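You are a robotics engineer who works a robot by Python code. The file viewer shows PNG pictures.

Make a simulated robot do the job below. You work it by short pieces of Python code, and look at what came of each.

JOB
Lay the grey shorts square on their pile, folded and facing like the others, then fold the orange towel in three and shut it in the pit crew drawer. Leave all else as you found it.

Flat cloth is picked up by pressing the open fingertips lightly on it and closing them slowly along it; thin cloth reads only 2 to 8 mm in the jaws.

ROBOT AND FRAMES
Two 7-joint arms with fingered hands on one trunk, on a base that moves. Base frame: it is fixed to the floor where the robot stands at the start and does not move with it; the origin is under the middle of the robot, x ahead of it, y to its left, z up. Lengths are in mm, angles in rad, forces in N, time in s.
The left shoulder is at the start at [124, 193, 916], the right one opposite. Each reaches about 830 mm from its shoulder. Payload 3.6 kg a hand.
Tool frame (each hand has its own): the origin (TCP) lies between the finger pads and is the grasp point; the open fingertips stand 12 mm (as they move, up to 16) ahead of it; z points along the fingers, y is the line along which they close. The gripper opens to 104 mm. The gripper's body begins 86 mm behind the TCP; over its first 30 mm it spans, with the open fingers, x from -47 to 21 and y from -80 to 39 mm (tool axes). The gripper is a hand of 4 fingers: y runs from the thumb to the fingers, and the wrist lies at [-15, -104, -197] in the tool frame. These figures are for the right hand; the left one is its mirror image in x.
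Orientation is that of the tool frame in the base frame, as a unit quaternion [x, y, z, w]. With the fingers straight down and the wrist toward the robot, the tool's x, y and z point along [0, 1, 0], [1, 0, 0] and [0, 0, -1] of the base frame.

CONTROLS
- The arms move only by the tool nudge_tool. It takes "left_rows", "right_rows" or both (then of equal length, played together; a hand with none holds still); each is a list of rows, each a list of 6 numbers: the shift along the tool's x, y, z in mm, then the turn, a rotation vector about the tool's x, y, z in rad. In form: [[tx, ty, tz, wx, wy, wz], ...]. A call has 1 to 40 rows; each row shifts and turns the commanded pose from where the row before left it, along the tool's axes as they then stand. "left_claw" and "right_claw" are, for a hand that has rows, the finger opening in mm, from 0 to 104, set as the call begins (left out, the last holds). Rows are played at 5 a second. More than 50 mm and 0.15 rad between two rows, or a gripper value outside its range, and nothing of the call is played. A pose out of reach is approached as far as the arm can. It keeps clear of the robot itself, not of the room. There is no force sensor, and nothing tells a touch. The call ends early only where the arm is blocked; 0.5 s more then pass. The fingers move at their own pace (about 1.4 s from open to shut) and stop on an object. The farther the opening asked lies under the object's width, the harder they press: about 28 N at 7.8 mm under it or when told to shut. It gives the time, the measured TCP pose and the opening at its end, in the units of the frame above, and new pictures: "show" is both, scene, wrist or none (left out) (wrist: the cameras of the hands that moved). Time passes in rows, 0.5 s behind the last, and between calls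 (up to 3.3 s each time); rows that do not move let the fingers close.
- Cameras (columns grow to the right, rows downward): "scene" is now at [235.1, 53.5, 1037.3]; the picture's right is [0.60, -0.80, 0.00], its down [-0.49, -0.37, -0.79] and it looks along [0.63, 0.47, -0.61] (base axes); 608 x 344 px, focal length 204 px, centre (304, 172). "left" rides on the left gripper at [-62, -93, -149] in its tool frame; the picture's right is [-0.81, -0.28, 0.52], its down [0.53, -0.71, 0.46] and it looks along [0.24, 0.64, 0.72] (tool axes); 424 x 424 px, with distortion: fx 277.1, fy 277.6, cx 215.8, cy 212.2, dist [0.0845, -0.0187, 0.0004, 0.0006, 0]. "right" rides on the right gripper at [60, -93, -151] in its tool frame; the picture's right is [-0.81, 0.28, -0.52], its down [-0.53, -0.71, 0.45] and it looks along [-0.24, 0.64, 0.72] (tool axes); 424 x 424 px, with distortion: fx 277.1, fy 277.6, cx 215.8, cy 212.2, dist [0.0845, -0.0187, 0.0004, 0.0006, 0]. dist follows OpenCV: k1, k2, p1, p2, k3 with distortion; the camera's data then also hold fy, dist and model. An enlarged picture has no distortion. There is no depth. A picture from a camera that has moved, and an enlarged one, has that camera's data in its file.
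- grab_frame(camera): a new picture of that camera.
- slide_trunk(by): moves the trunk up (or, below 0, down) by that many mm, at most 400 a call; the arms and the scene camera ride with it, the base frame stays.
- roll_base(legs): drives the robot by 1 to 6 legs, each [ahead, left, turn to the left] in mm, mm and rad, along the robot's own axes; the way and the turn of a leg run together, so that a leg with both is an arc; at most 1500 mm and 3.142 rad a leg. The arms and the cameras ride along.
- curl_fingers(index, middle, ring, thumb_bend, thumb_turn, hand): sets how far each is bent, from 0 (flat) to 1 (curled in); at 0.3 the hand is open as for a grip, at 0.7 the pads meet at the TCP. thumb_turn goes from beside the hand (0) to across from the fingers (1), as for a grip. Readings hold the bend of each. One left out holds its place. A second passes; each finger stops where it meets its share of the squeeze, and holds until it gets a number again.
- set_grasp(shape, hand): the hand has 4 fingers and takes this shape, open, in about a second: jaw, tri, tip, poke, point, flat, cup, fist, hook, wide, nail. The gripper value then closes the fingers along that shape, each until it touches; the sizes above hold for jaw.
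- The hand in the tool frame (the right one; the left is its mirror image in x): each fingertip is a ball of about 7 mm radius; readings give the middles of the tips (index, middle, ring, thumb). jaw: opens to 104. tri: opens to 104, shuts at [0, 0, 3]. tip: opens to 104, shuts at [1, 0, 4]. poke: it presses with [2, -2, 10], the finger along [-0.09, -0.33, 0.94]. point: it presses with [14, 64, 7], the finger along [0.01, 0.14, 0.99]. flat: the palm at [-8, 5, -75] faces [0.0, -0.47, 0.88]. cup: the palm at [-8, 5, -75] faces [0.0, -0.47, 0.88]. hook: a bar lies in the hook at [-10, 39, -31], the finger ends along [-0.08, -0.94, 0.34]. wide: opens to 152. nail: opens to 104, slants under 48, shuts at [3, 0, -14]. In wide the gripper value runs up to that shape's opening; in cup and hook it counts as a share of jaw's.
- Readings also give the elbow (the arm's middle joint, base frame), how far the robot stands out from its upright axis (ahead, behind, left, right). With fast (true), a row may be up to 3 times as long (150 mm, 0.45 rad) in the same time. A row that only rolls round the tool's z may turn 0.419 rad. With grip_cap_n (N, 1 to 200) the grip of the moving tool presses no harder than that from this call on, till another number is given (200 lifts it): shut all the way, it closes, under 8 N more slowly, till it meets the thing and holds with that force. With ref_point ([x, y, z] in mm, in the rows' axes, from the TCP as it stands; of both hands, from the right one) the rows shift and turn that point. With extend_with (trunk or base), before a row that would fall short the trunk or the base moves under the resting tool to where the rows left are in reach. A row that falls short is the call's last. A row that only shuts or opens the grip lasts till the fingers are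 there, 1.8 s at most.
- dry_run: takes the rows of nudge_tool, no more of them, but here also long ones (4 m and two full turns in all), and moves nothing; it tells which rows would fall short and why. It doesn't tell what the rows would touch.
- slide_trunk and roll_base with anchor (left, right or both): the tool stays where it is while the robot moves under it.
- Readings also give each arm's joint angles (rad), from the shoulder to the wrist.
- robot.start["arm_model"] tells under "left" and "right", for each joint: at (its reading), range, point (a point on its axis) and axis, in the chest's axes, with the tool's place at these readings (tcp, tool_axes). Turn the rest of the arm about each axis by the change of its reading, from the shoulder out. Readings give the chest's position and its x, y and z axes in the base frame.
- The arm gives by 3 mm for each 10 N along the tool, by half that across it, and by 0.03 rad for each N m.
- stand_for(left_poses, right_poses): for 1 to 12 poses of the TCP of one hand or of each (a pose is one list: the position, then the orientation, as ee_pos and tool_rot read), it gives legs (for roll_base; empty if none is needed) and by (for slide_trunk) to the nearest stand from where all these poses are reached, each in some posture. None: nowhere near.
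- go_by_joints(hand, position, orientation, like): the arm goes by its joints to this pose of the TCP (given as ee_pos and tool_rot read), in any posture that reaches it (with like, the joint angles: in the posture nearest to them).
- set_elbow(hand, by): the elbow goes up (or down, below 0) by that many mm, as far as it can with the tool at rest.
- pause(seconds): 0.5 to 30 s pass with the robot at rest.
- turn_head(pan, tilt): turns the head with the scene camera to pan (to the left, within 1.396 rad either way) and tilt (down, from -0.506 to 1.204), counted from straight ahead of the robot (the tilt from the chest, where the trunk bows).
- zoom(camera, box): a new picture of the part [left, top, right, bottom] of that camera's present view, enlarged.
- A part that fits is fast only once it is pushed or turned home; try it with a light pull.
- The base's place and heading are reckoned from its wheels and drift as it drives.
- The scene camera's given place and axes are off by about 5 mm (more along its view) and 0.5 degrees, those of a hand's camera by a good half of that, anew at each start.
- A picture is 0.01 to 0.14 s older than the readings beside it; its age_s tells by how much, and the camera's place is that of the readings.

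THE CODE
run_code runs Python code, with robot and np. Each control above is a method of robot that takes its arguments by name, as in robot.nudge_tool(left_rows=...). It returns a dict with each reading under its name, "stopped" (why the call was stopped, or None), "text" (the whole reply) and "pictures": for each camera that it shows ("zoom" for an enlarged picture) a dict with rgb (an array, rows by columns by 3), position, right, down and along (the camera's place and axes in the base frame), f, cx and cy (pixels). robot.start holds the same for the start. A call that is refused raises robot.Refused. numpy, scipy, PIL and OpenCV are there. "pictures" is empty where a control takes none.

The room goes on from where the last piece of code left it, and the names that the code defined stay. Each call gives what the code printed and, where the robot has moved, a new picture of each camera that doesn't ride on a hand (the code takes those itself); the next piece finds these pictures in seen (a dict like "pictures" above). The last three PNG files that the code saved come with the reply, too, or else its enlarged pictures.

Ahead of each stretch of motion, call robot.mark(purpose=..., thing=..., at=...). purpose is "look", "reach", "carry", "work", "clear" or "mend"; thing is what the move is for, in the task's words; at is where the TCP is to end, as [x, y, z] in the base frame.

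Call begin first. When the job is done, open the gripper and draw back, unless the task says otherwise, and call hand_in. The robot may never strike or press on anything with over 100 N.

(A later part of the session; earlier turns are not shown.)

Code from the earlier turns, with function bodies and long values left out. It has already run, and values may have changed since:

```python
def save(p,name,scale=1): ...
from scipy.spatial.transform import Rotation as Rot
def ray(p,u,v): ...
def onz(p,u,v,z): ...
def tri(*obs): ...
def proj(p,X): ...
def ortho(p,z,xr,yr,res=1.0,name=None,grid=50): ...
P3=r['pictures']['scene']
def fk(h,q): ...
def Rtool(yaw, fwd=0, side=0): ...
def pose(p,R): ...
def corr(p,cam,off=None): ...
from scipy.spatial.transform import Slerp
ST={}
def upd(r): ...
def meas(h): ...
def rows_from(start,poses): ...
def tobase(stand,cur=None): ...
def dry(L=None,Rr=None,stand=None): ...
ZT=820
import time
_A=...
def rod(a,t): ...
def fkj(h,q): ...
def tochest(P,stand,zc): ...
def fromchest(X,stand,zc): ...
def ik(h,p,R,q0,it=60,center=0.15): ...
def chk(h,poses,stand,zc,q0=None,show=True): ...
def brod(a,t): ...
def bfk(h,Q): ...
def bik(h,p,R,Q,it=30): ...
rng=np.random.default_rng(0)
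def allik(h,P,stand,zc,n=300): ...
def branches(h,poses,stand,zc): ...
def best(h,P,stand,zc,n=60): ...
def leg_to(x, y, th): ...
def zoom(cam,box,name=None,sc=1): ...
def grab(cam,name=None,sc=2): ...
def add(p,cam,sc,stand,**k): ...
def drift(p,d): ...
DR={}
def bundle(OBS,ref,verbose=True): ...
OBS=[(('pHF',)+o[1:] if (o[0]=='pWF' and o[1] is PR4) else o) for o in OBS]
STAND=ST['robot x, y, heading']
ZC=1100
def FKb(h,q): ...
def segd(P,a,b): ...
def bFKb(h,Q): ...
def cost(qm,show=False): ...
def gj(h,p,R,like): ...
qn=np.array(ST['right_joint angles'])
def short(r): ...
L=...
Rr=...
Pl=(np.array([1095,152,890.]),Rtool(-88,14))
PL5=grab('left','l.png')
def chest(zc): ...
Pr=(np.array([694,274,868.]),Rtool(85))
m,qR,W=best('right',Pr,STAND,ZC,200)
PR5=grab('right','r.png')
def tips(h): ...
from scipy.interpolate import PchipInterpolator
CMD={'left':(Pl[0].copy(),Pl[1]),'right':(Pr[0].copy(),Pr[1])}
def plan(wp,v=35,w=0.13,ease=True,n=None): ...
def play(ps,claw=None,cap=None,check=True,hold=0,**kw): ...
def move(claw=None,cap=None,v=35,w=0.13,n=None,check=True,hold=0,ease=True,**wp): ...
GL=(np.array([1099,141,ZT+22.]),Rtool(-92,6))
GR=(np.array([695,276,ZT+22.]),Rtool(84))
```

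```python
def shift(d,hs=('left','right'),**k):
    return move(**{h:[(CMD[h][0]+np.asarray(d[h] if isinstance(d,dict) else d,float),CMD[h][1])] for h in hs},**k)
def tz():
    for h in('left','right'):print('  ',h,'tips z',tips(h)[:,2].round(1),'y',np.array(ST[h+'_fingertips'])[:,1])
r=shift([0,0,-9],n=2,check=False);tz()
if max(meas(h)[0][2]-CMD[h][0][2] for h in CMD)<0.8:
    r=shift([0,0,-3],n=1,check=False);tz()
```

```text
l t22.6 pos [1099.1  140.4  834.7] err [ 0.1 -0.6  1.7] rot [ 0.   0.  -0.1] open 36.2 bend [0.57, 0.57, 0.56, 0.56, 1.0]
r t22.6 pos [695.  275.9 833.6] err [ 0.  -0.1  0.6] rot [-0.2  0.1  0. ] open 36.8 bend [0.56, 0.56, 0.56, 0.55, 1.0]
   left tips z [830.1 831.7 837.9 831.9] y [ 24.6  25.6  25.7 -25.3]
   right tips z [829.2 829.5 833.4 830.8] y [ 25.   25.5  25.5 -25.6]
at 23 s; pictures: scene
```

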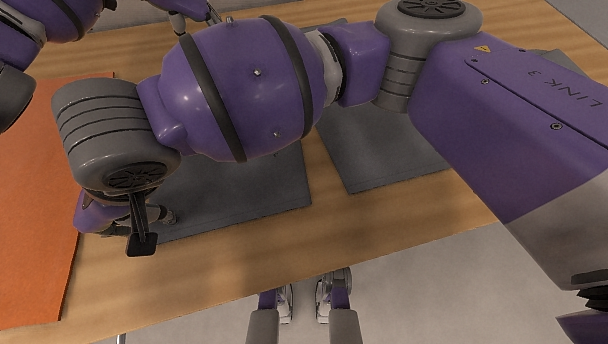

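```python
r=move(left=[(CMD['left'][0]+[0,0,-1],Rtool(-92,6,-2.5))],right=[(CMD['right'][0]+[0,0,-2],Rtool(84,0,1))],n=1,check=False);tz()
robot.mark(purpose='work',thing='pinch the grey shorts at the side seam',at=[1099,141,833])
r=shift([0,0,0],n=1,hold=5,check=False,claw={'left':0,'right':0},cap=6);tz()
grab('left','l.png');grab('right','r.png');0
```

```text
l t23.3 pos [1099.1  141.2  833.6] err [0.1 0.2 1.6] rot [-0.  -0.2 -0.1] open 36.4 bend [0.56, 0.57, 0.56, 0.56, 1.0]
r t23.3 pos [695.  276.  833.4] err [0.  0.  2.4] rot [-0.2  0.2  0. ] open 37.2 bend [0.56, 0.56, 0.56, 0.55, 1.0]
   left tips z [830.1 831.8 838.  829.7] y [ 24.6  25.6  25.7 -25.3]
   right tips z [829.5 829.7 833.6 830.1] y [ 25.   25.5  25.5 -25.6]
l t25.2 pos [1098.6  140.4  835.1] err [-0.4 -0.6  3.1] rot [-0.  -0.3 -0.2] open 0.0 bend [0.69, 0.7, 0.72, 0.7, 1.0]
r t25.2 pos [694.6 275.6 833.6] err [-0.4 -0.4  2.6] rot [-0.2  0.1  0. ] open 3.2 bend [0.71, 0.71, 0.72, 0.62, 1.0]
   left tips z [830.9 831.8 836.8 830.1] y [  8.1   4.3   1.6 -11.3]
   right tips z [830.6 828.9 832.4 830.7] y [  0.9   1.4  -0.6 -17.6]
at 25 s; pictures: scene, l.png, r.png
```

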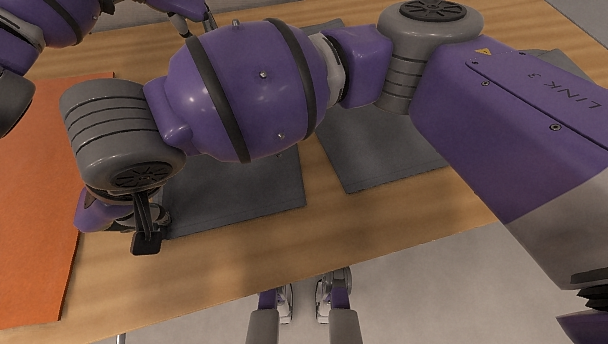

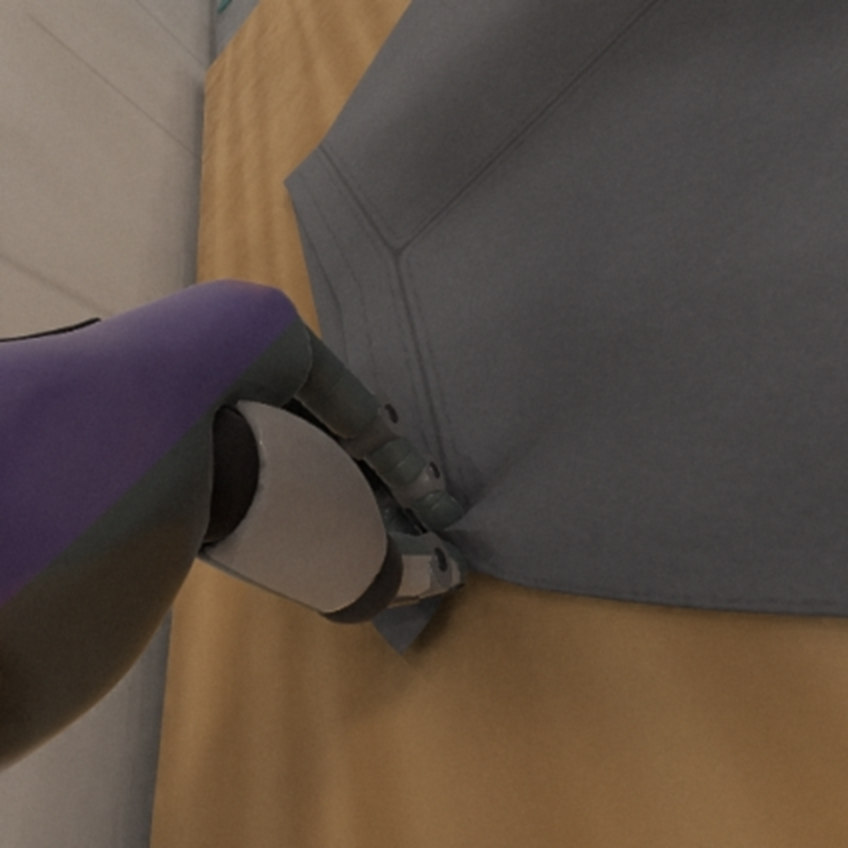

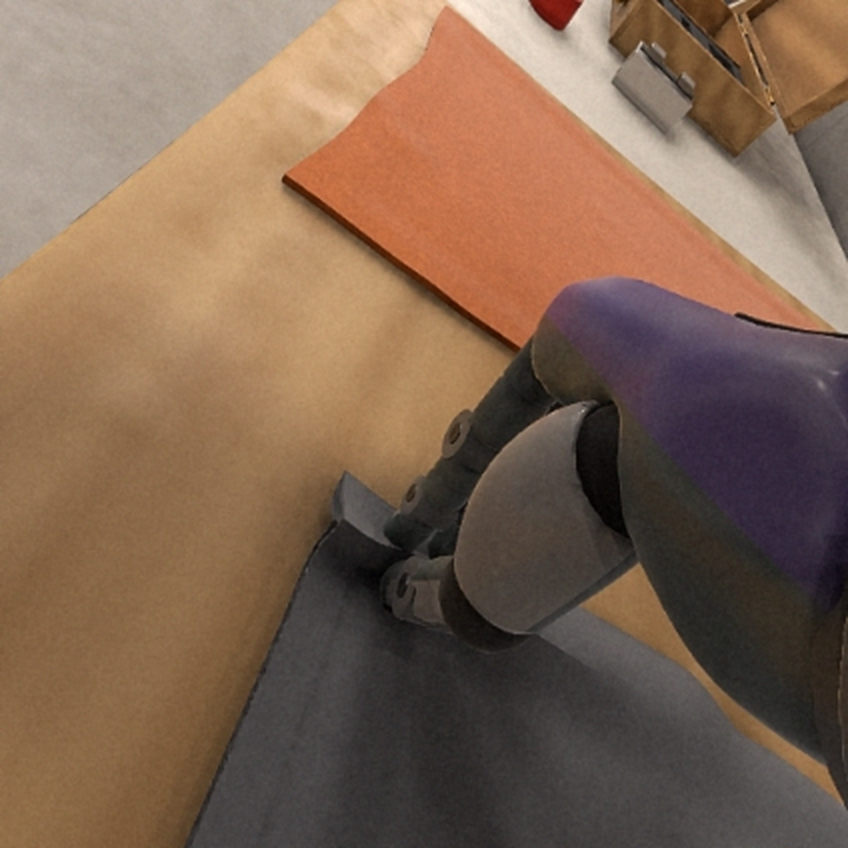

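```python
robot.mark(purpose='work',thing='fold the grey shorts lengthwise',at=[1088,-215,850])
ps=plan({'left':[([1099,134,ZT+38],Rtool(-91,9)),([1098,100,ZT+90],Rtool(-88,18))],'right':[([694,262,ZT+48],Rtool(84)),([690,200,ZT+125],Rtool(85))]},v=28)
ps={h:[CMD[h]]*2+ps[h] for h in ps}
r=play(ps,claw={'left':0,'right':0},cap=20);tz()
grab('left','l.png');grab('right','r.png');0
```

```text
l t27.7 pos [1097.9  100.2  909.6] err [-0.1  0.2 -0.4] rot [-0.  -0.1 -0. ] open 0.0 bend [0.7, 0.7, 0.72, 0.7, 1.0]
r t27.7 pos [690.2 199.6 945.1] err [ 0.2 -0.4  0.1] rot [-0.1  0.  -0. ] open 0.0 bend [0.71, 0.71, 0.72, 0.65, 1.0]
   left tips z [906.2 908.4 916.7 907.2] y [ 5.1  4.5  1.6 -9.3]
   right tips z [942.4 940.6 944.  942.4] y [ -0.4   0.4  -0.6 -13.7]
at 28 s; pictures: scene, l.png, r.png
```

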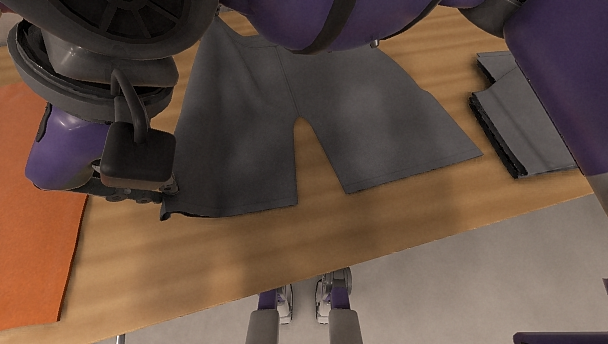

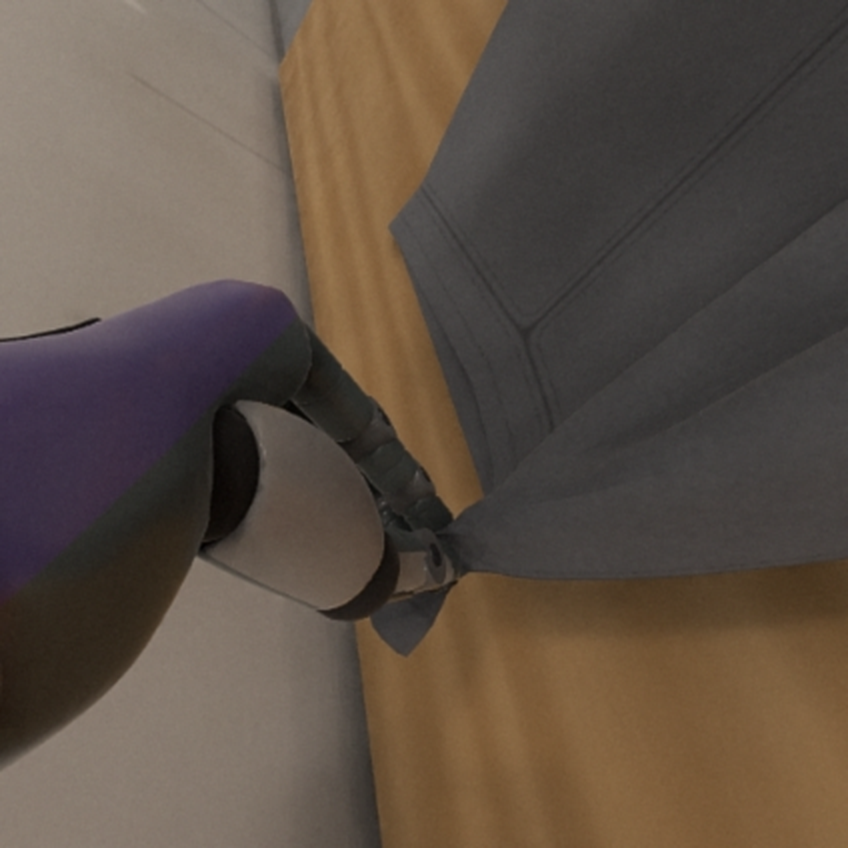

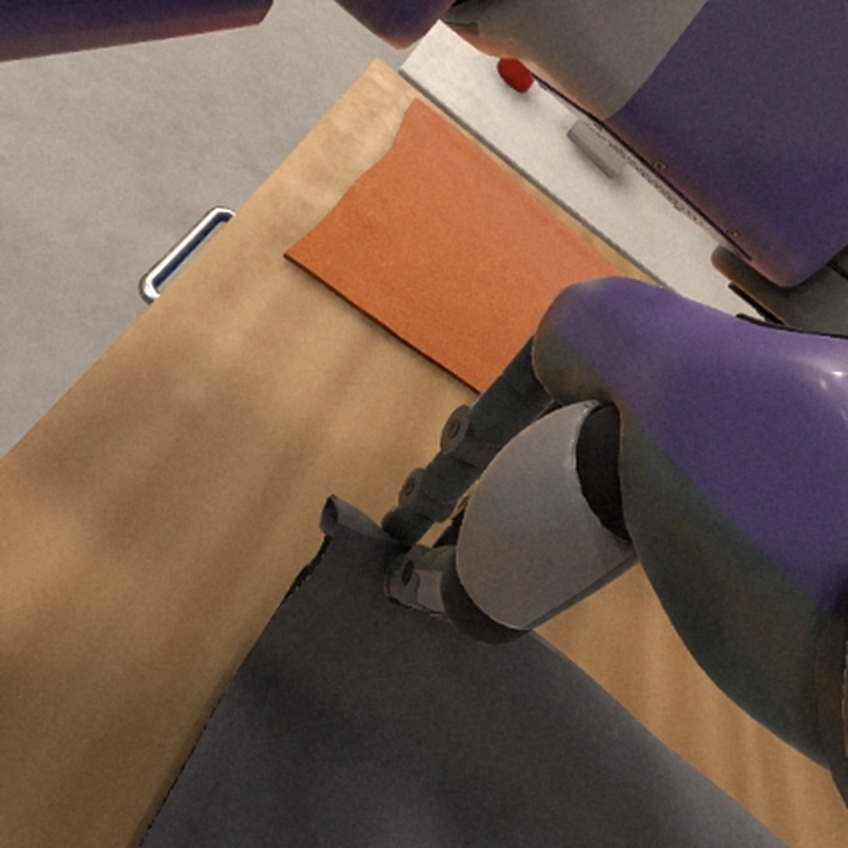

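```python
Z5=zoom('scene',[150,10,510,230],'z1.png',2);PL6=grab('left')
ortho(corr(Z5,'scene'),825,(600,1180),(-400,350),0.7,'o1.png')
c=corr(PL6,'left');print('wR',onz(c,390/2,227/2,831),'ju',onz(c,529/2,334/2,826),'wRs',onz(c,424/2,186/2,828))
```

```text
wR [1121.415 -213.089  831.   ] ju [1067.419  -21.65   826.   ] wRs [1081.457 -213.174  828.   ]
at 28 s; pictures: z1.png, o1.png
```

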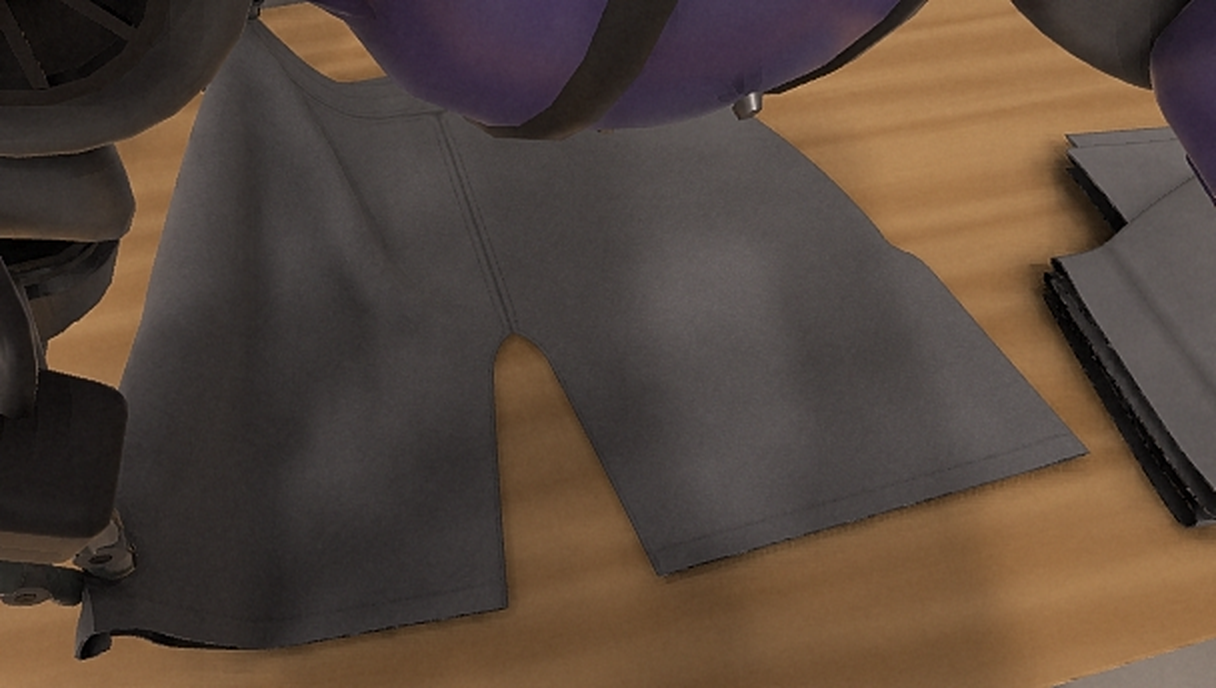

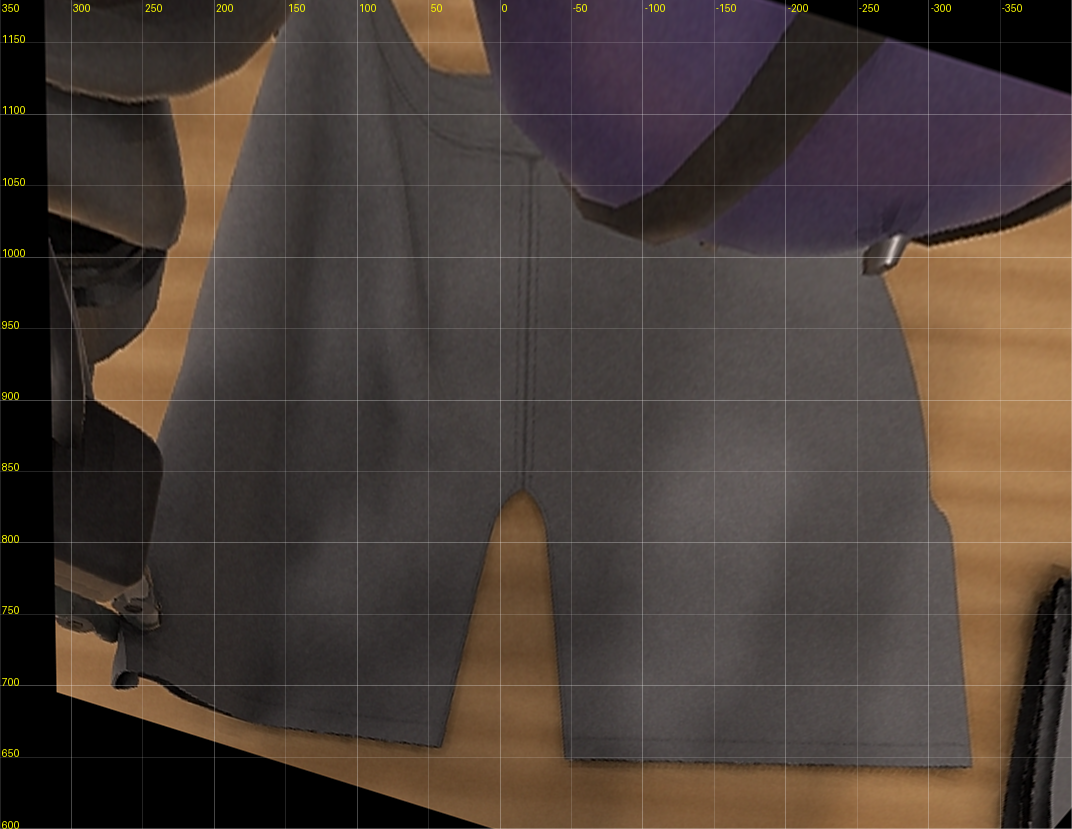

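```python
ZT=822
wl=[([1096,45,ZT+118],Rtool(-86,22)),([1094,-25,ZT+128],Rtool(-84,26,5)),([1091,-115,ZT+100],Rtool(-82,28,14)),([1088,-165,ZT+58],Rtool(-80,28,20)),([1087,-181,ZT+32],Rtool(-80,28,22))]
wr=[([687,100,ZT+185],Rtool(86)),([683,-15,ZT+205],Rtool(88,0,6)),([679,-165,ZT+160],Rtool(92,0,18)),([676,-255,ZT+80],Rtool(95,0,27)),([675,-284,ZT+34],Rtool(96,0,30))]
ps=plan({'left':wl,'right':wr},v=32);print(len(ps['left']))
r=play(ps)
if r:
    tz();print(ST['left_joint angles'],ST['right_joint angles'])
    grab('left','l.png');grab('right','r.png');zoom('scene',[230,10,560,220],'z1.png',2)
```

```text
20
NOT PLAYED left hand would fall short: row 18, 19, 20 (row 18: the arm is stretched; short by 9.0 mm and 0.017 rad; no clear posture reaches the last pose from here; it does with the base 71.0 mm ahead and -71.0 to the left; with extend_with the robot looks for a place from which the rows are in reach)
at 28 s; pictures: scene
```

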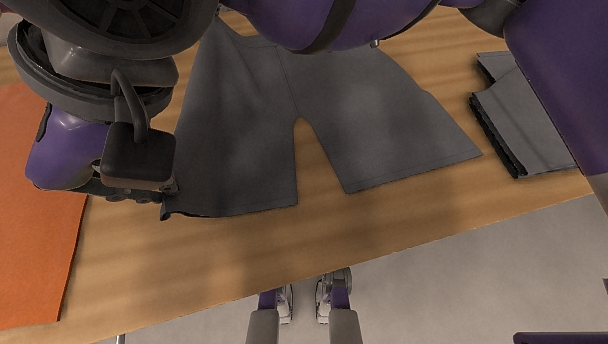

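```python
for yaw,fw,sd in ((-80,36,18),(-80,38,14),(-78,36,10)):
    wl=[([1096,45,ZT+118],Rtool(-86,24)),([1094,-25,ZT+128],Rtool(-84,30,3)),([1091,-115,ZT+100],Rtool(-82,fw-2,sd*.6)),([1088,-165,ZT+58],Rtool(yaw,fw,sd*.9)),([1087,-181,ZT+30],Rtool(yaw,fw,sd))]
    ps=plan({'left':wl,'right':wr},v=32)
    ext={'left':ps['left']+[([1087,-200,ZT+40],wl[-1][1])],'right':ps['right']+[([675,-310,ZT+50],wr[-1][1])]}
    d=short(dry(ext['left'],ext['right']));print(yaw,fw,sd,d)
    if d=='OK':break
if d=='OK':
    r=play(ps)
    tz();print(ST['left_joint angles'],ST['right_joint angles'])
    grab('left','l.png');grab('right','r.png');zoom('scene',[230,10,560,220],'z1.png',2)
```

```text
-80 36 18 OK
l t32.3 pos [1086.7 -180.8  852.4] err [-0.3  0.2  0.4] rot [-0.3 -0.1 -0.1] open 0.0 bend [0.7, 0.7, 0.72, 0.7, 1.0]
r t32.3 pos [ 675.4 -283.9  855.6] err [ 0.4  0.1 -0.4] rot [ 0.2 -0.1  0. ] open 0.0 bend [0.71, 0.71, 0.72, 0.65, 1.0]
   left tips z [847.9 854.3 867.5 852.9] y [ 5.1  4.5  1.6 -9.3]
   right tips z [852.3 852.6 855.9 848.6] y [ -0.9   0.4  -0.6 -11.8]
[2.012, -0.148, -1.468, 0.62, 0.995, -0.88, -0.504] [1.286, 1.265, -0.836, 1.499, 2.491, -1.716, -1.824]
at 33 s; pictures: scene, l.png, r.png, z1.png
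```

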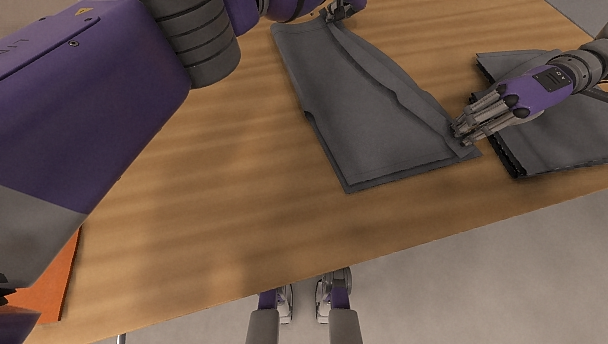

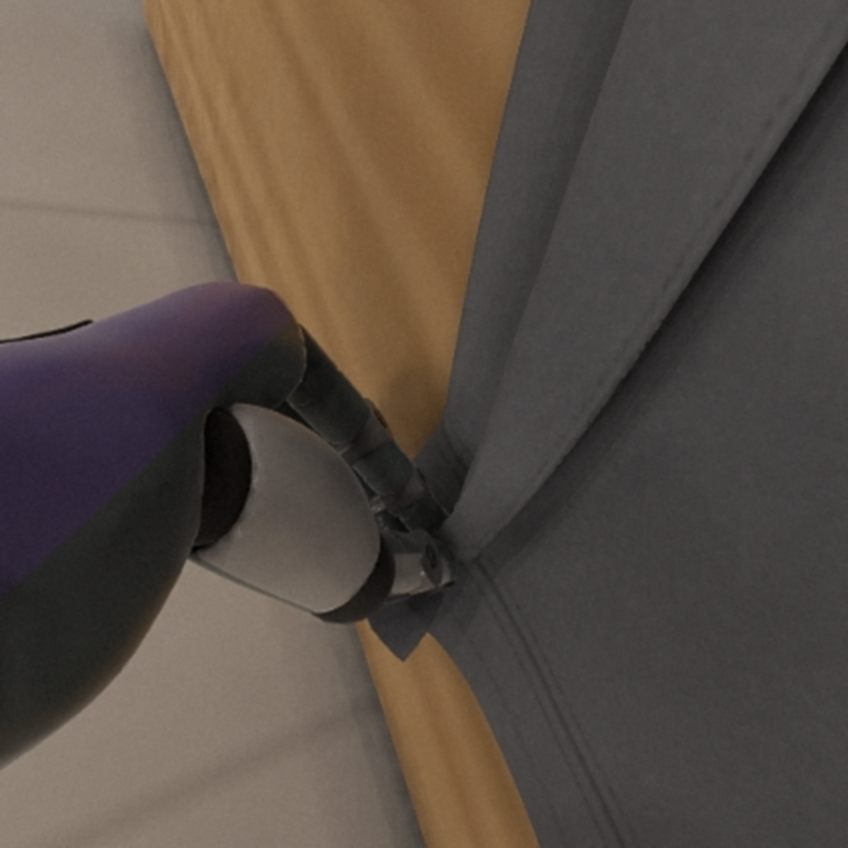

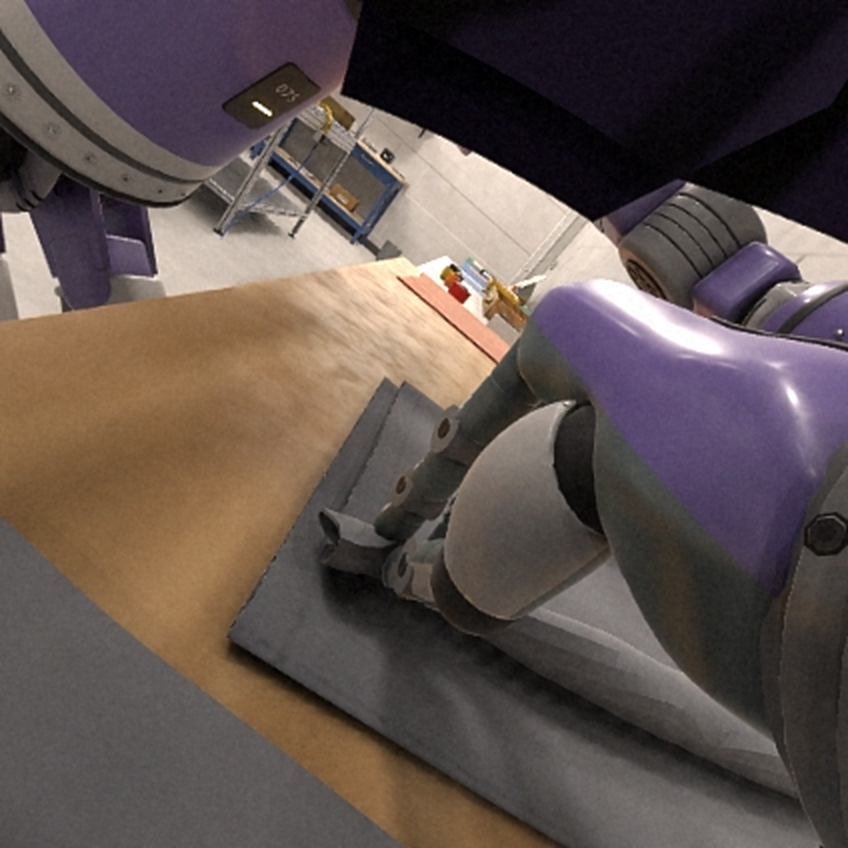

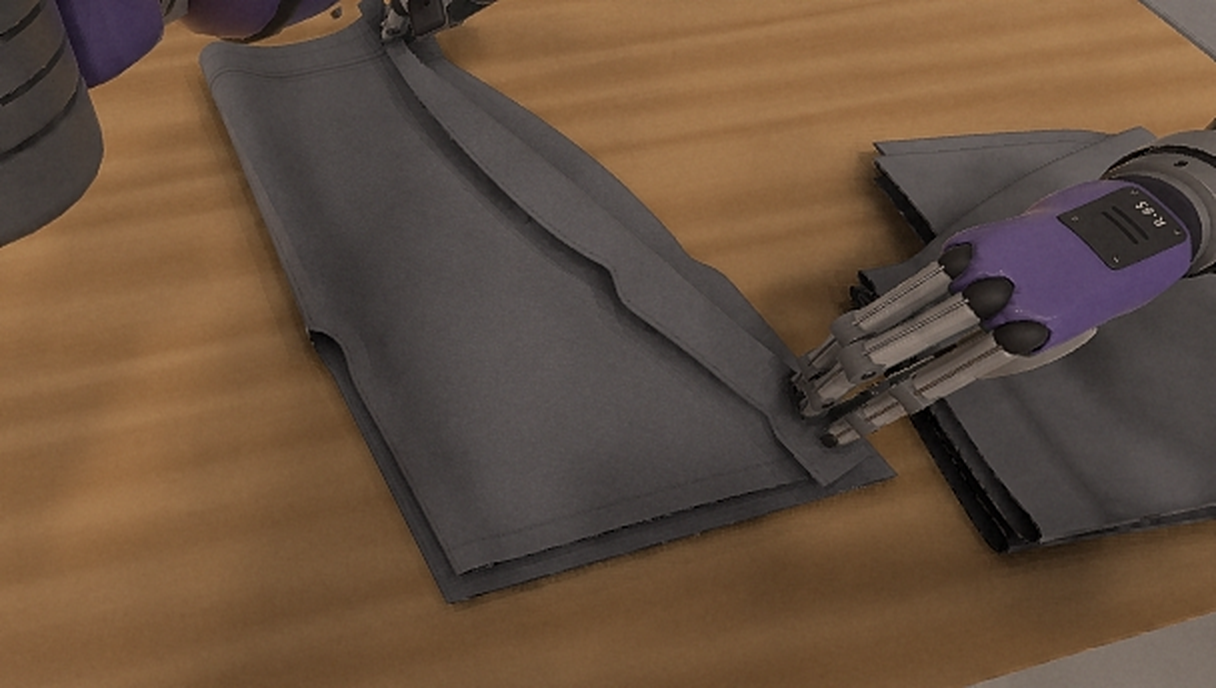

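```python
Z6=zoom('scene',[230,0,560,220])
ortho(corr(Z6,'scene'),830,(600,1180),(-400,50),0.6,'o1.png');0
```

```text
at 33 s; pictures: o1.png
```

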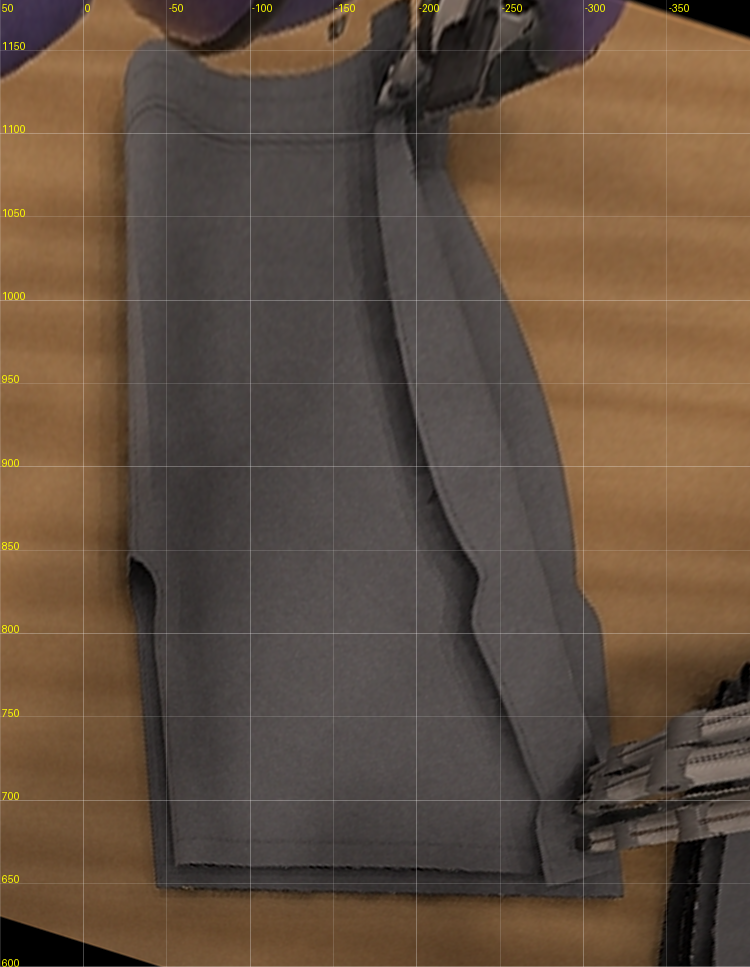

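```python
r=move(left=[([1079,-179,ZT+28],Rtool(-80,36,15))],right=[([668,-279,ZT+30],Rtool(96,0,22))],n=2)
robot.mark(purpose='clear',thing='grey shorts',at=[1079,-185,865])
r=move(left=[([1079,-183,ZT+42],Rtool(-80,36,12))],right=[([668,-283,ZT+42],Rtool(96,0,14))],n=4,claw={'left':55,'right':55},hold=1)
tz();grab('left','l.png');grab('right','r.png');Z6=zoom('scene',[230,0,560,220],'z1.png',2)
```

```text
l t33.4 pos [1079.5 -178.9  850.2] err [0.5 0.1 0.2] rot [ 0.1 -0.1  0. ] open 0.0 bend [0.7, 0.7, 0.72, 0.7, 1.0]
r t33.4 pos [ 668.3 -279.4  852.1] err [ 0.3 -0.4  0.1] rot [ 0.2 -0.3  0. ] open 0.0 bend [0.71, 0.71, 0.72, 0.65, 1.0]
l t34.9 pos [1079.4 -182.9  864.7] err [0.4 0.1 0.7] rot [0.2 0.1 0. ] open 54.6 bend [0.49, 0.49, 0.49, 0.49, 1.0]
r t34.9 pos [ 667.6 -283.5  864.1] err [-0.4 -0.5  0.1] rot [0.3 0.2 0. ] open 54.8 bend [0.49, 0.49, 0.49, 0.49, 1.0]
   left tips z [854.6 864.1 877.9 866.5] y [ 34.8  33.6  34.6 -37.3]
   right tips z [868.4 868.5 873.2 852.6] y [ 34.3  33.7  34.5 -35.4]
at 35 s; pictures: scene, l.png, r.png, z1.png
```

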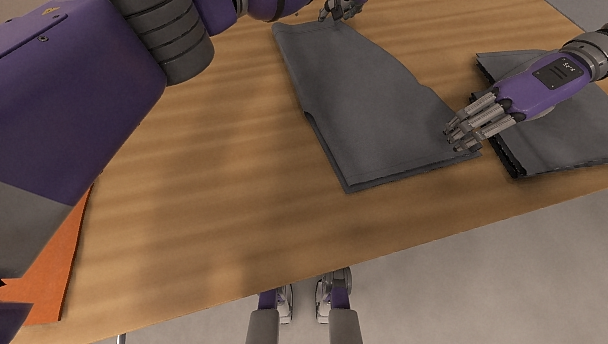

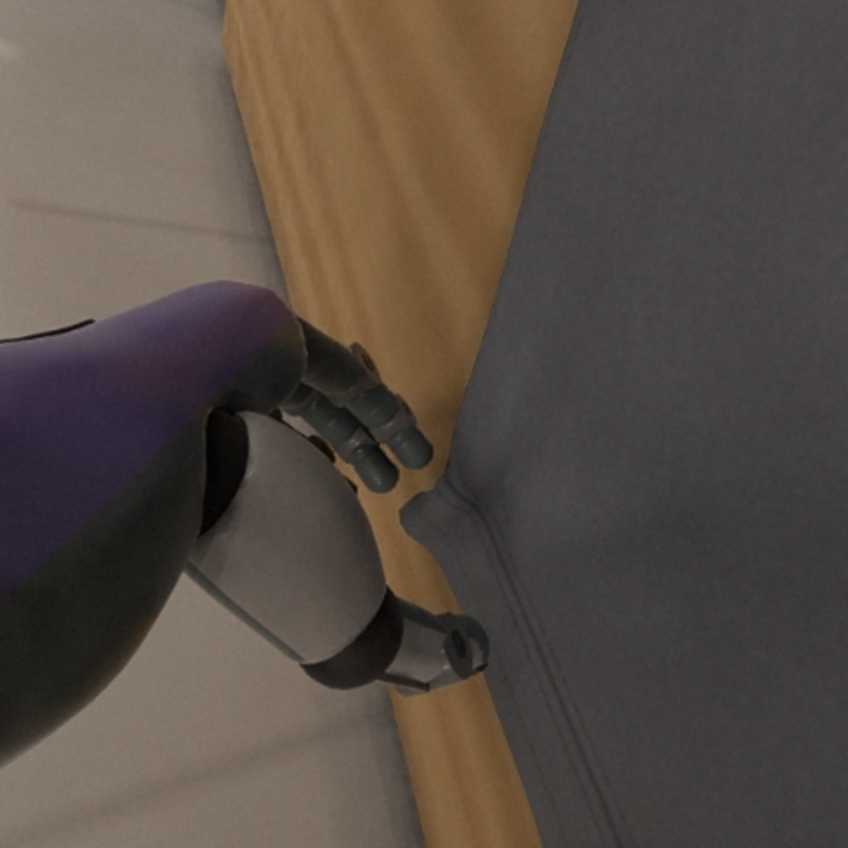

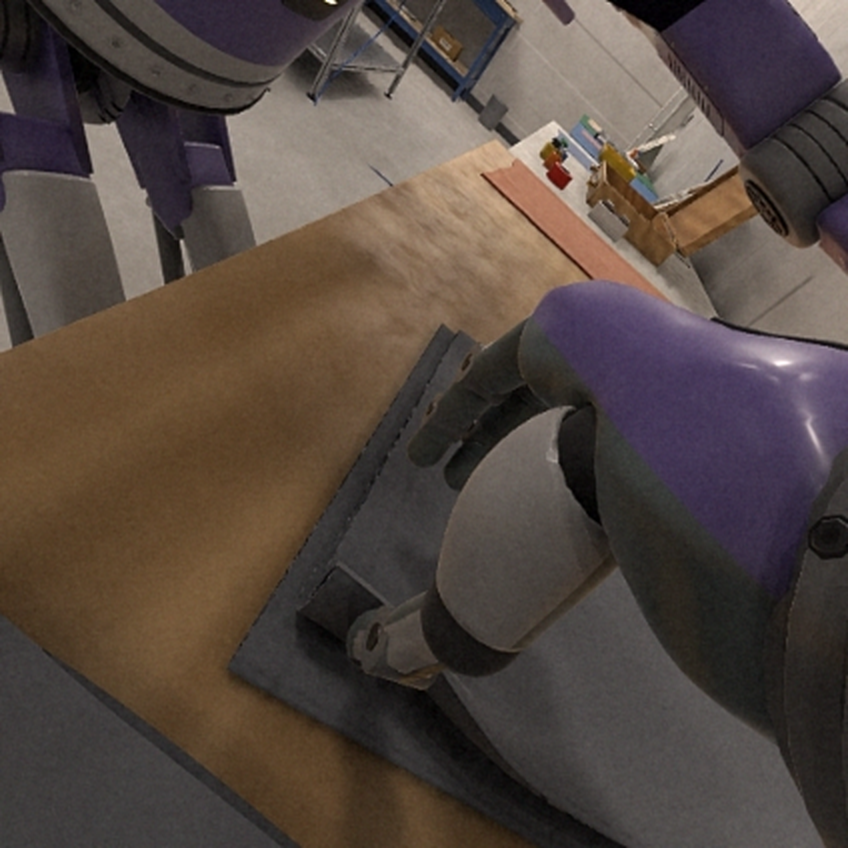

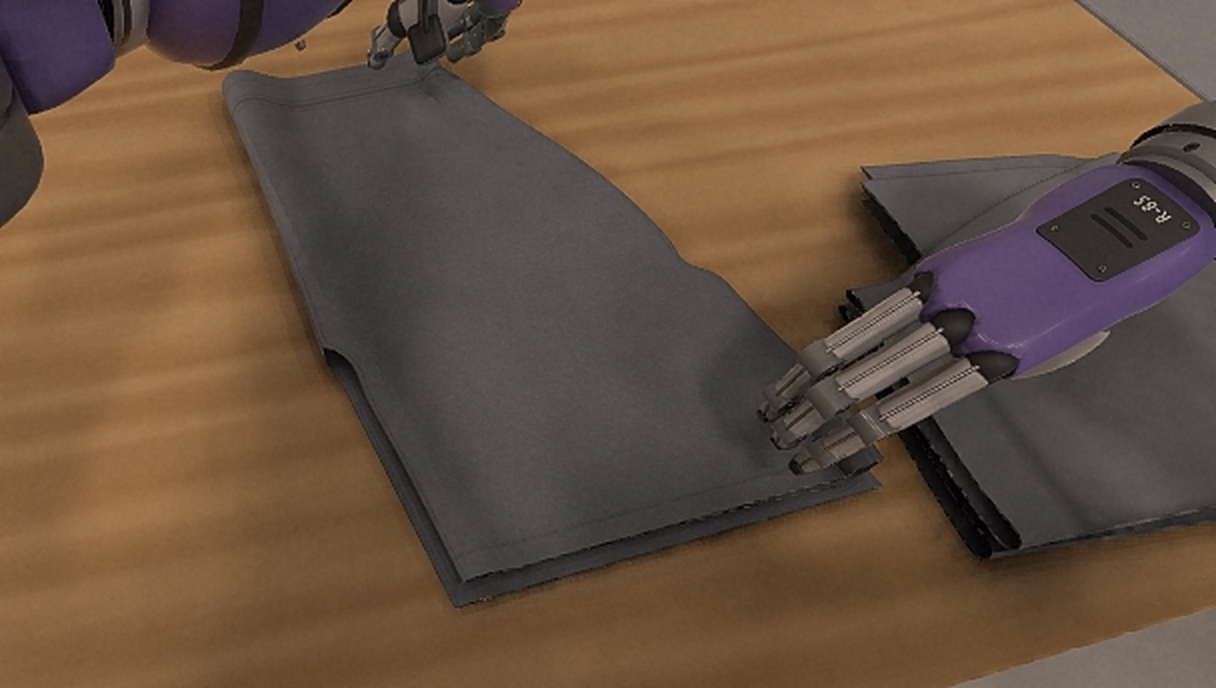

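```python
robot.mark(purpose='reach',thing='grey shorts at the cross-fold line',at=[853,-160,835])
r=move(left=[([1070,-185,ZT+70],Rtool(-76,34,10)),([960,-120,ZT+95],Rtool(-40,18,4)),([853,-62,ZT+65],Rtool(0,1))],
       right=[([668,-305,ZT+72],Rtool(92,0,12)),([760,-290,ZT+100],Rtool(45,0,5)),([853,-262,ZT+65],Rtool(0,1))],claw={'left':60,'right':60},v=38,w=0.14)
print(ST['left_joint angles'],ST['right_joint angles'],ST['left_elbow'],ST['right_elbow'])
PL7=grab('left','l.png');PR7=grab('right','r.png');Z7=zoom('scene',[230,0,560,220])
ortho(corr(Z7,'scene'),828,(600,1180),(-400,50),0.6,'o1.png');0
```

```text
l t38.8 pos [853.3 -62.  887. ] err [ 0.3 -0.   0. ] rot [ 0.  -0.3 -0. ] open 59.2 bend [0.47, 0.47, 0.47, 0.47, 1.0]
r t38.8 pos [ 853.6 -262.1  887.6] err [ 0.6 -0.1  0.6] rot [ 0.   0.  -0.2] open 60.0 bend [0.47, 0.47, 0.47, 0.47, 1.0]
[1.922, 0.225, -1.381, 1.977, 0.75, -2.011, 1.791] [1.649, 1.096, -0.981, 2.018, 1.082, -1.22, 0.567] [839.0, 220.0, 1025.0] [489.0, -398.0, 1026.0]
at 39 s; pictures: scene, l.png, r.png, o1.png
```

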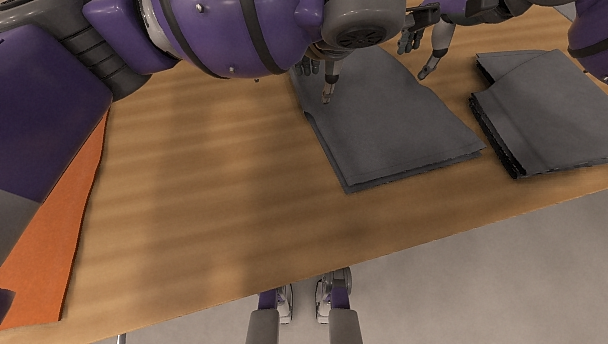

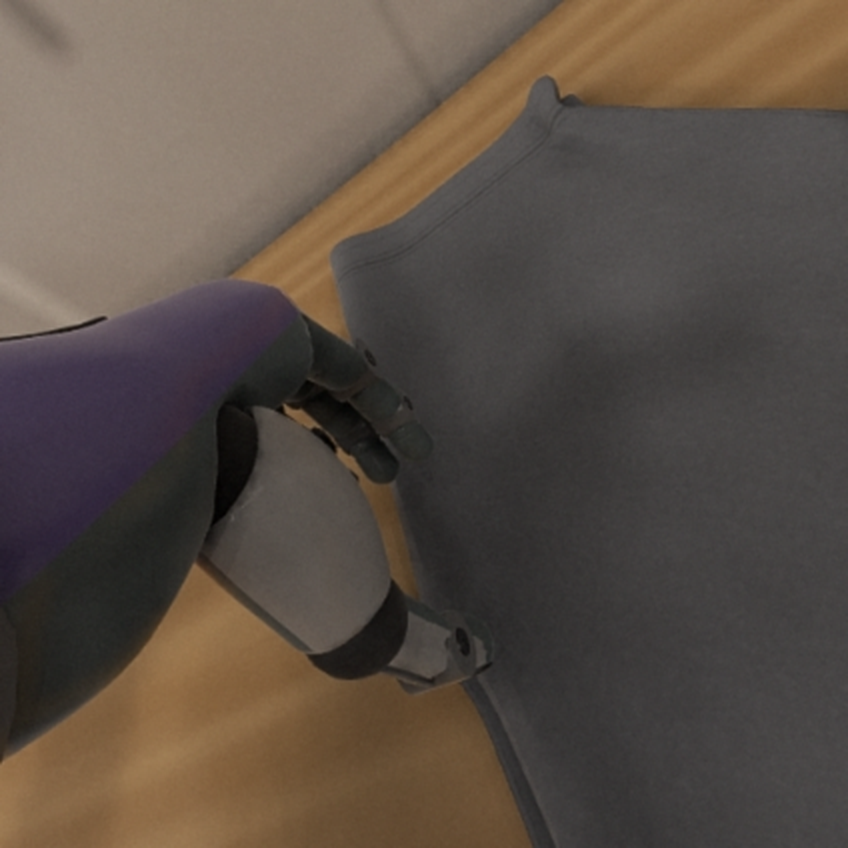

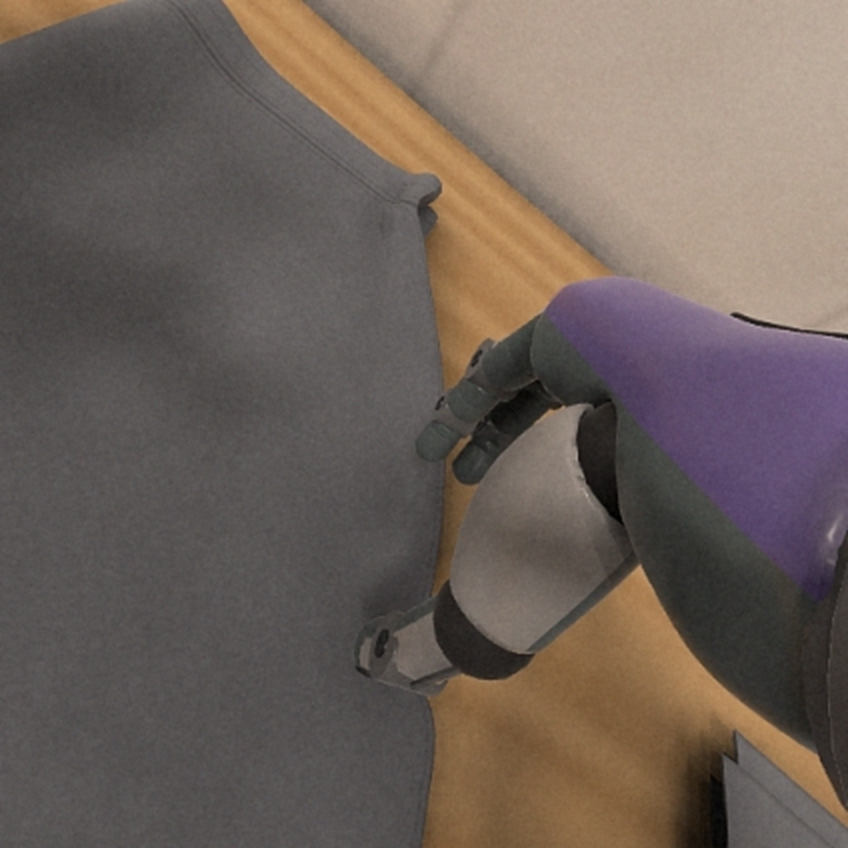

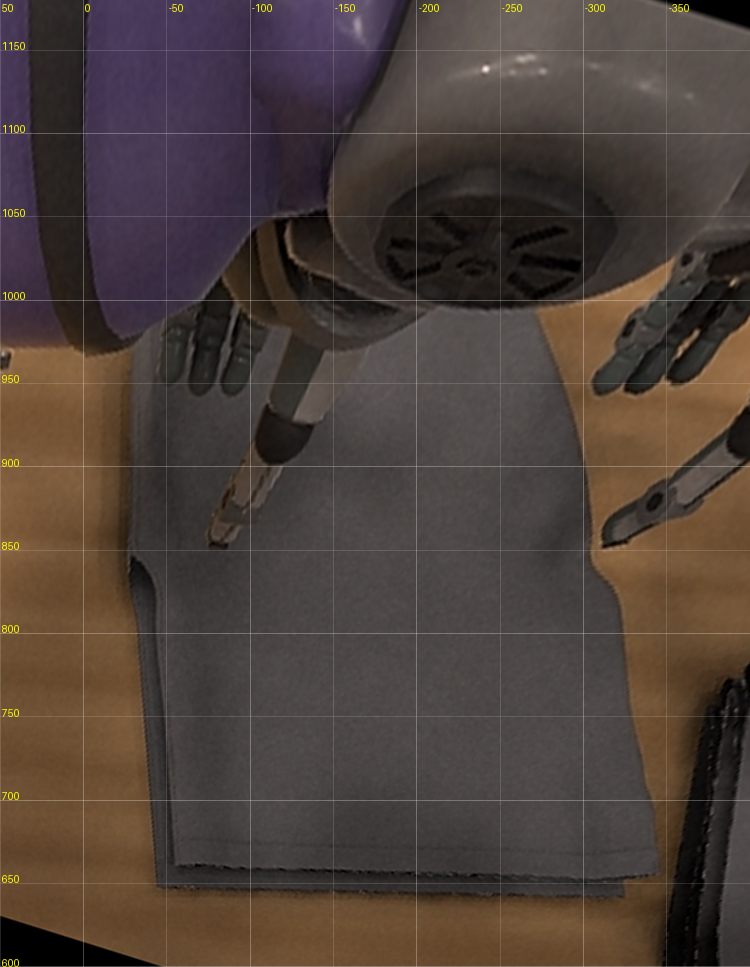

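```python
def best(h,P,stand,zc,n=50):
    rg=_A[h][3];p,R=tochest(P,stand,zc)
    lo=np.array([0.8,-0.3,-2.2,0.5,0.0,-1.9,-2]);hi=np.array([2.6,1.4,0,2.3,2.6,-0.4,2.5])
    Q,e,pts=bik(h,p,R,rng.uniform(lo,hi,(n,7)),it=18);W=fromchest(pts,stand,zc)
    ok=(e<2)&(Q[:,5]<0)&(Q[:,1]<1.5)&(W[:,3,2]>920)
    if not ok.any():return -1,None,None
    m=np.minimum(Q-rg[:,0],rg[:,1]-Q);m[:,3]=np.minimum(m[:,3]*1.5,(Q[:,3]-0.4));m=m.min(1);m[~ok]=-9;j=m.argmax()
    return m[j],Q[j],W[j]
def Rlay(tilt,yaw=84): return (Rot.from_euler('z',yaw,degrees=True)).as_matrix()@Rtool(0,tilt)
LP=[([622,-290,1125],Rlay(15)),([605,-455,1040],Rlay(25)),([590,-600,875],Rlay(30))]
RP=[([821,-311,1125],Rlay(15)),([804,-476,1040],Rlay(25)),([789,-621,875],Rlay(30))]
res=[];t=time.time()
for zc in (1160,1230):
  for x in (150,220,290):
    for y in (-600,-700,-800,-900):
      for th in (0.3,0.6,0.9,1.2):
        st=[x,y,th];ms=[]
        for h,P in (('left',LP[2]),('right',RP[0]),('left',LP[0]),('right',RP[2])):
            ms.append(best(h,P,st,zc,30)[0])
            if ms[-1]<0:break
        res.append((round(min(ms),2),zc,st,np.round(ms,2)))
for a in sorted(res,key=lambda a:-a[0])[:12]:print(a)
print(time.time()-t)
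cp=drift(corr(P3,'scene'),DR[0])
for n,(u,v,z) in dict(tabR=(1166,246,822),tabL=(124,214,822),legR=(842,388,0),legR2=(884,402,0),legL=(402,375,0),legL2=(365,368,0),nb=(1187,284,822)).items():print(n,onz(cp,u/2,v/2,z).round())
```

```text
(np.float64(0.09), 1230, [290, -900, 1.2], array([0.09, 0.49, 0.22, 0.86]))
(np.float64(0.02), 1230, [290, -800, 0.9], array([0.02, 0.7 , 0.43, 0.88]))
(np.float64(0.0), 1230, [290, -800, 1.2], array([0.  , 1.04, 0.28, 0.77]))
(np.float64(-0.07), 1230, [290, -800, 0.6], array([ 0.05, -0.07]))
(-1, 1160, [150, -600, 0.3], array([-1]))
(-1, 1160, [150, -600, 0.6], array([-1]))
(-1, 1160, [150, -600, 0.9], array([-1]))
(-1, 1160, [150, -600, 1.2], array([-1]))
(-1, 1160, [150, -700, 0.3], array([-1]))
(-1, 1160, [150, -700, 0.6], array([-1]))
(-1, 1160, [150, -700, 0.9], array([-1]))
(-1, 1160, [150, -700, 1.2], array([-1]))
1.1306822299957275
tabR [ 502. -814.  822.]
tabL [574. 733. 822.]
legR [ 546. -785.    0.]
legR2 [ 497. -912.    0.]
legL [605. 698.   0.]
legL2 [631. 829.   0.]
nb [ 437. -807.  822.]
at 39 s; pictures: none, as the robot has not moved
```

```python
def search(tests,zcs,xs,ys,ths,top=6):
    res=[]
    for zc in zcs:
      for x in xs:
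        for y in ys:
          for th in ths:
            st=[x,y,th];ms=[]
            for h,P in tests:
                ms.append(best(h,P,st,zc,30)[0])
                if ms[-1]<0:break
            res.append((round(float(min(ms)),2),zc,st,np.round(ms,2)))
    for a in sorted(res,key=lambda a:-a[0])[:top]:print(a)
for nm,R1,R2 in (('upright',Rlay(0),Rlay(0)),('lean10',Rlay(5),Rlay(12)),('reversed',Rlay(-10,-96),Rlay(-30,-96))):
    print(nm)
    search((('left',([590,-600,875],R2)),('right',RP[0]),('left',([622,-290,1125],R1)),('right',RP[2])),(1160,1230),(200,260,320),(-400,-500,-600,-700,-800),(-0.3,0,0.3,0.6,0.9,1.2))
for P,zc in ((([853,-62,833],Rtool(180)),1100),(([853,-62,880],Rtool(180)),1100),(([853,-62,1160],Rtool(190)),1230),(([853,-62,1160],Rtool(0,20)),1230),(([853,-62,833],Rtool(0)),1100)):
    print(best('left',P,STAND,zc,200)[:2])
```

```text
upright
(0.15, 1160, [320, -800, 0.9], array([0.15, 0.83, 0.35, 0.43]))
(0.15, 1230, [260, -800, 0.9], array([0.15, 0.53, 0.55, 1.04]))
(0.14, 1160, [260, -800, 0.9], array([0.14, 0.54, 0.38, 0.74]))
(0.13, 1230, [320, -800, 0.9], array([0.13, 0.83, 0.48, 0.73]))
(0.1, 1230, [260, -700, 0.6], array([0.1 , 0.64, 0.34, 1.14]))
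(0.09, 1230, [200, -700, 0.6], array([0.09, 0.11, 0.41, 1.01]))
lean10
(0.06, 1230, [320, -800, 1.2], array([0.06, 1.03, 0.37, 0.62]))
(0.05, 1230, [320, -800, 0.9], array([0.05, 0.83, 0.28, 0.73]))
(0.04, 1160, [320, -800, 0.9], array([0.04, 0.83, 0.33, 0.42]))
(0.04, 1230, [320, -800, 0.6], array([0.04, 0.31, 0.35, 0.96]))
(0.02, 1230, [260, -800, 0.9], array([0.02, 0.53, 0.55, 1.04]))
(0.01, 1230, [320, -700, 0.3], array([0.01, 0.33, 0.09, 1.12]))
reversed
(0.48, 1230, [320, -600, 0.3], array([0.48, 0.7 , 0.5 , 1.06]))
(0.45, 1230, [260, -600, 0.3], array([0.45, 0.62, 0.5 , 0.93]))
(0.44, 1230, [260, -500, 0], array([0.45, 0.44, 0.57, 0.73]))
(0.41, 1230, [320, -700, 0.6], array([0.51, 0.83, 0.41, 0.85]))
(0.38, 1160, [260, -500, 0], array([0.45, 0.44, 0.38, 0.8 ]))
(0.38, 1160, [320, -500, 0], array([0.41, 0.57, 0.38, 0.86]))
(np.float64(0.4354675378516517), array([ 2.221,  0.067, -1.944,  1.013,  2.427, -1.57 , -2.031]))
(np.float64(0.3772635868274079), array([ 2.297,  0.083, -1.903,  1.037,  2.46 , -1.63 , -1.985]))
(np.float64(0.14571033296571767), array([ 2.345,  0.002, -1.911,  0.74 ,  2.68 , -1.861, -1.87 ]))
(np.float64(0.3583528728320331), array([ 2.594,  0.147, -1.854,  1.961,  1.196, -1.649,  2.064]))
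(np.float64(0.5398901140317727), array([ 2.377,  0.165, -1.987,  1.934,  1.076, -1.467,  2.16 ]))
at 39 s; pictures: none, as the robot has not moved
```

```python
N=12;wt=np.ones(N);wt[[0,-1]]=0.45;s_=np.cumsum(wt)/wt.sum()
pL,RL=CMD['left'];pR,RR_=CMD['right']
psL=[(pL+np.array([0,2,-25])*a,RL@Rot.from_euler('z',np.pi*a).as_matrix()) for a in s_]
psR=[(pR+np.array([0,0,-25])*a,RR_) for a in s_]
print(psL[5][1][:,1])
psL+=[(np.array([853,-60,ZT+26.]),Rlay(0,-180)),(np.array([853,-60,ZT+15.]),Rlay(1,-180)),(np.array([853,-60,ZT+10.5]),Rlay(1,-180))]
psR+=[(np.array([853,-262,z]),Rtool(0,1)) for z in (ZT+26.,ZT+15.,ZT+10.5)]
lift={'left':[([853,-60,900],Rlay(0,-180)),([830,-70,1030],Rlay(-10,-175))],'right':[([853,-262,900],Rtool(0)),([848,-271,1030],Rlay(10,5))]}
print(short(dry(psL+lift['left'],psR+lift['right'])))
try:
    r=play({'left':psL,'right':psR});tz();print(ST['left_joint angles'],ST['right_joint angles'])
    grab('left','l.png');grab('right','r.png')
except robot.Refused as e:print(e)
```

```text
[-0. -1.  0.]
OK
row 2 steps farther than a row can; nothing moved
at 39 s; pictures: scene
```

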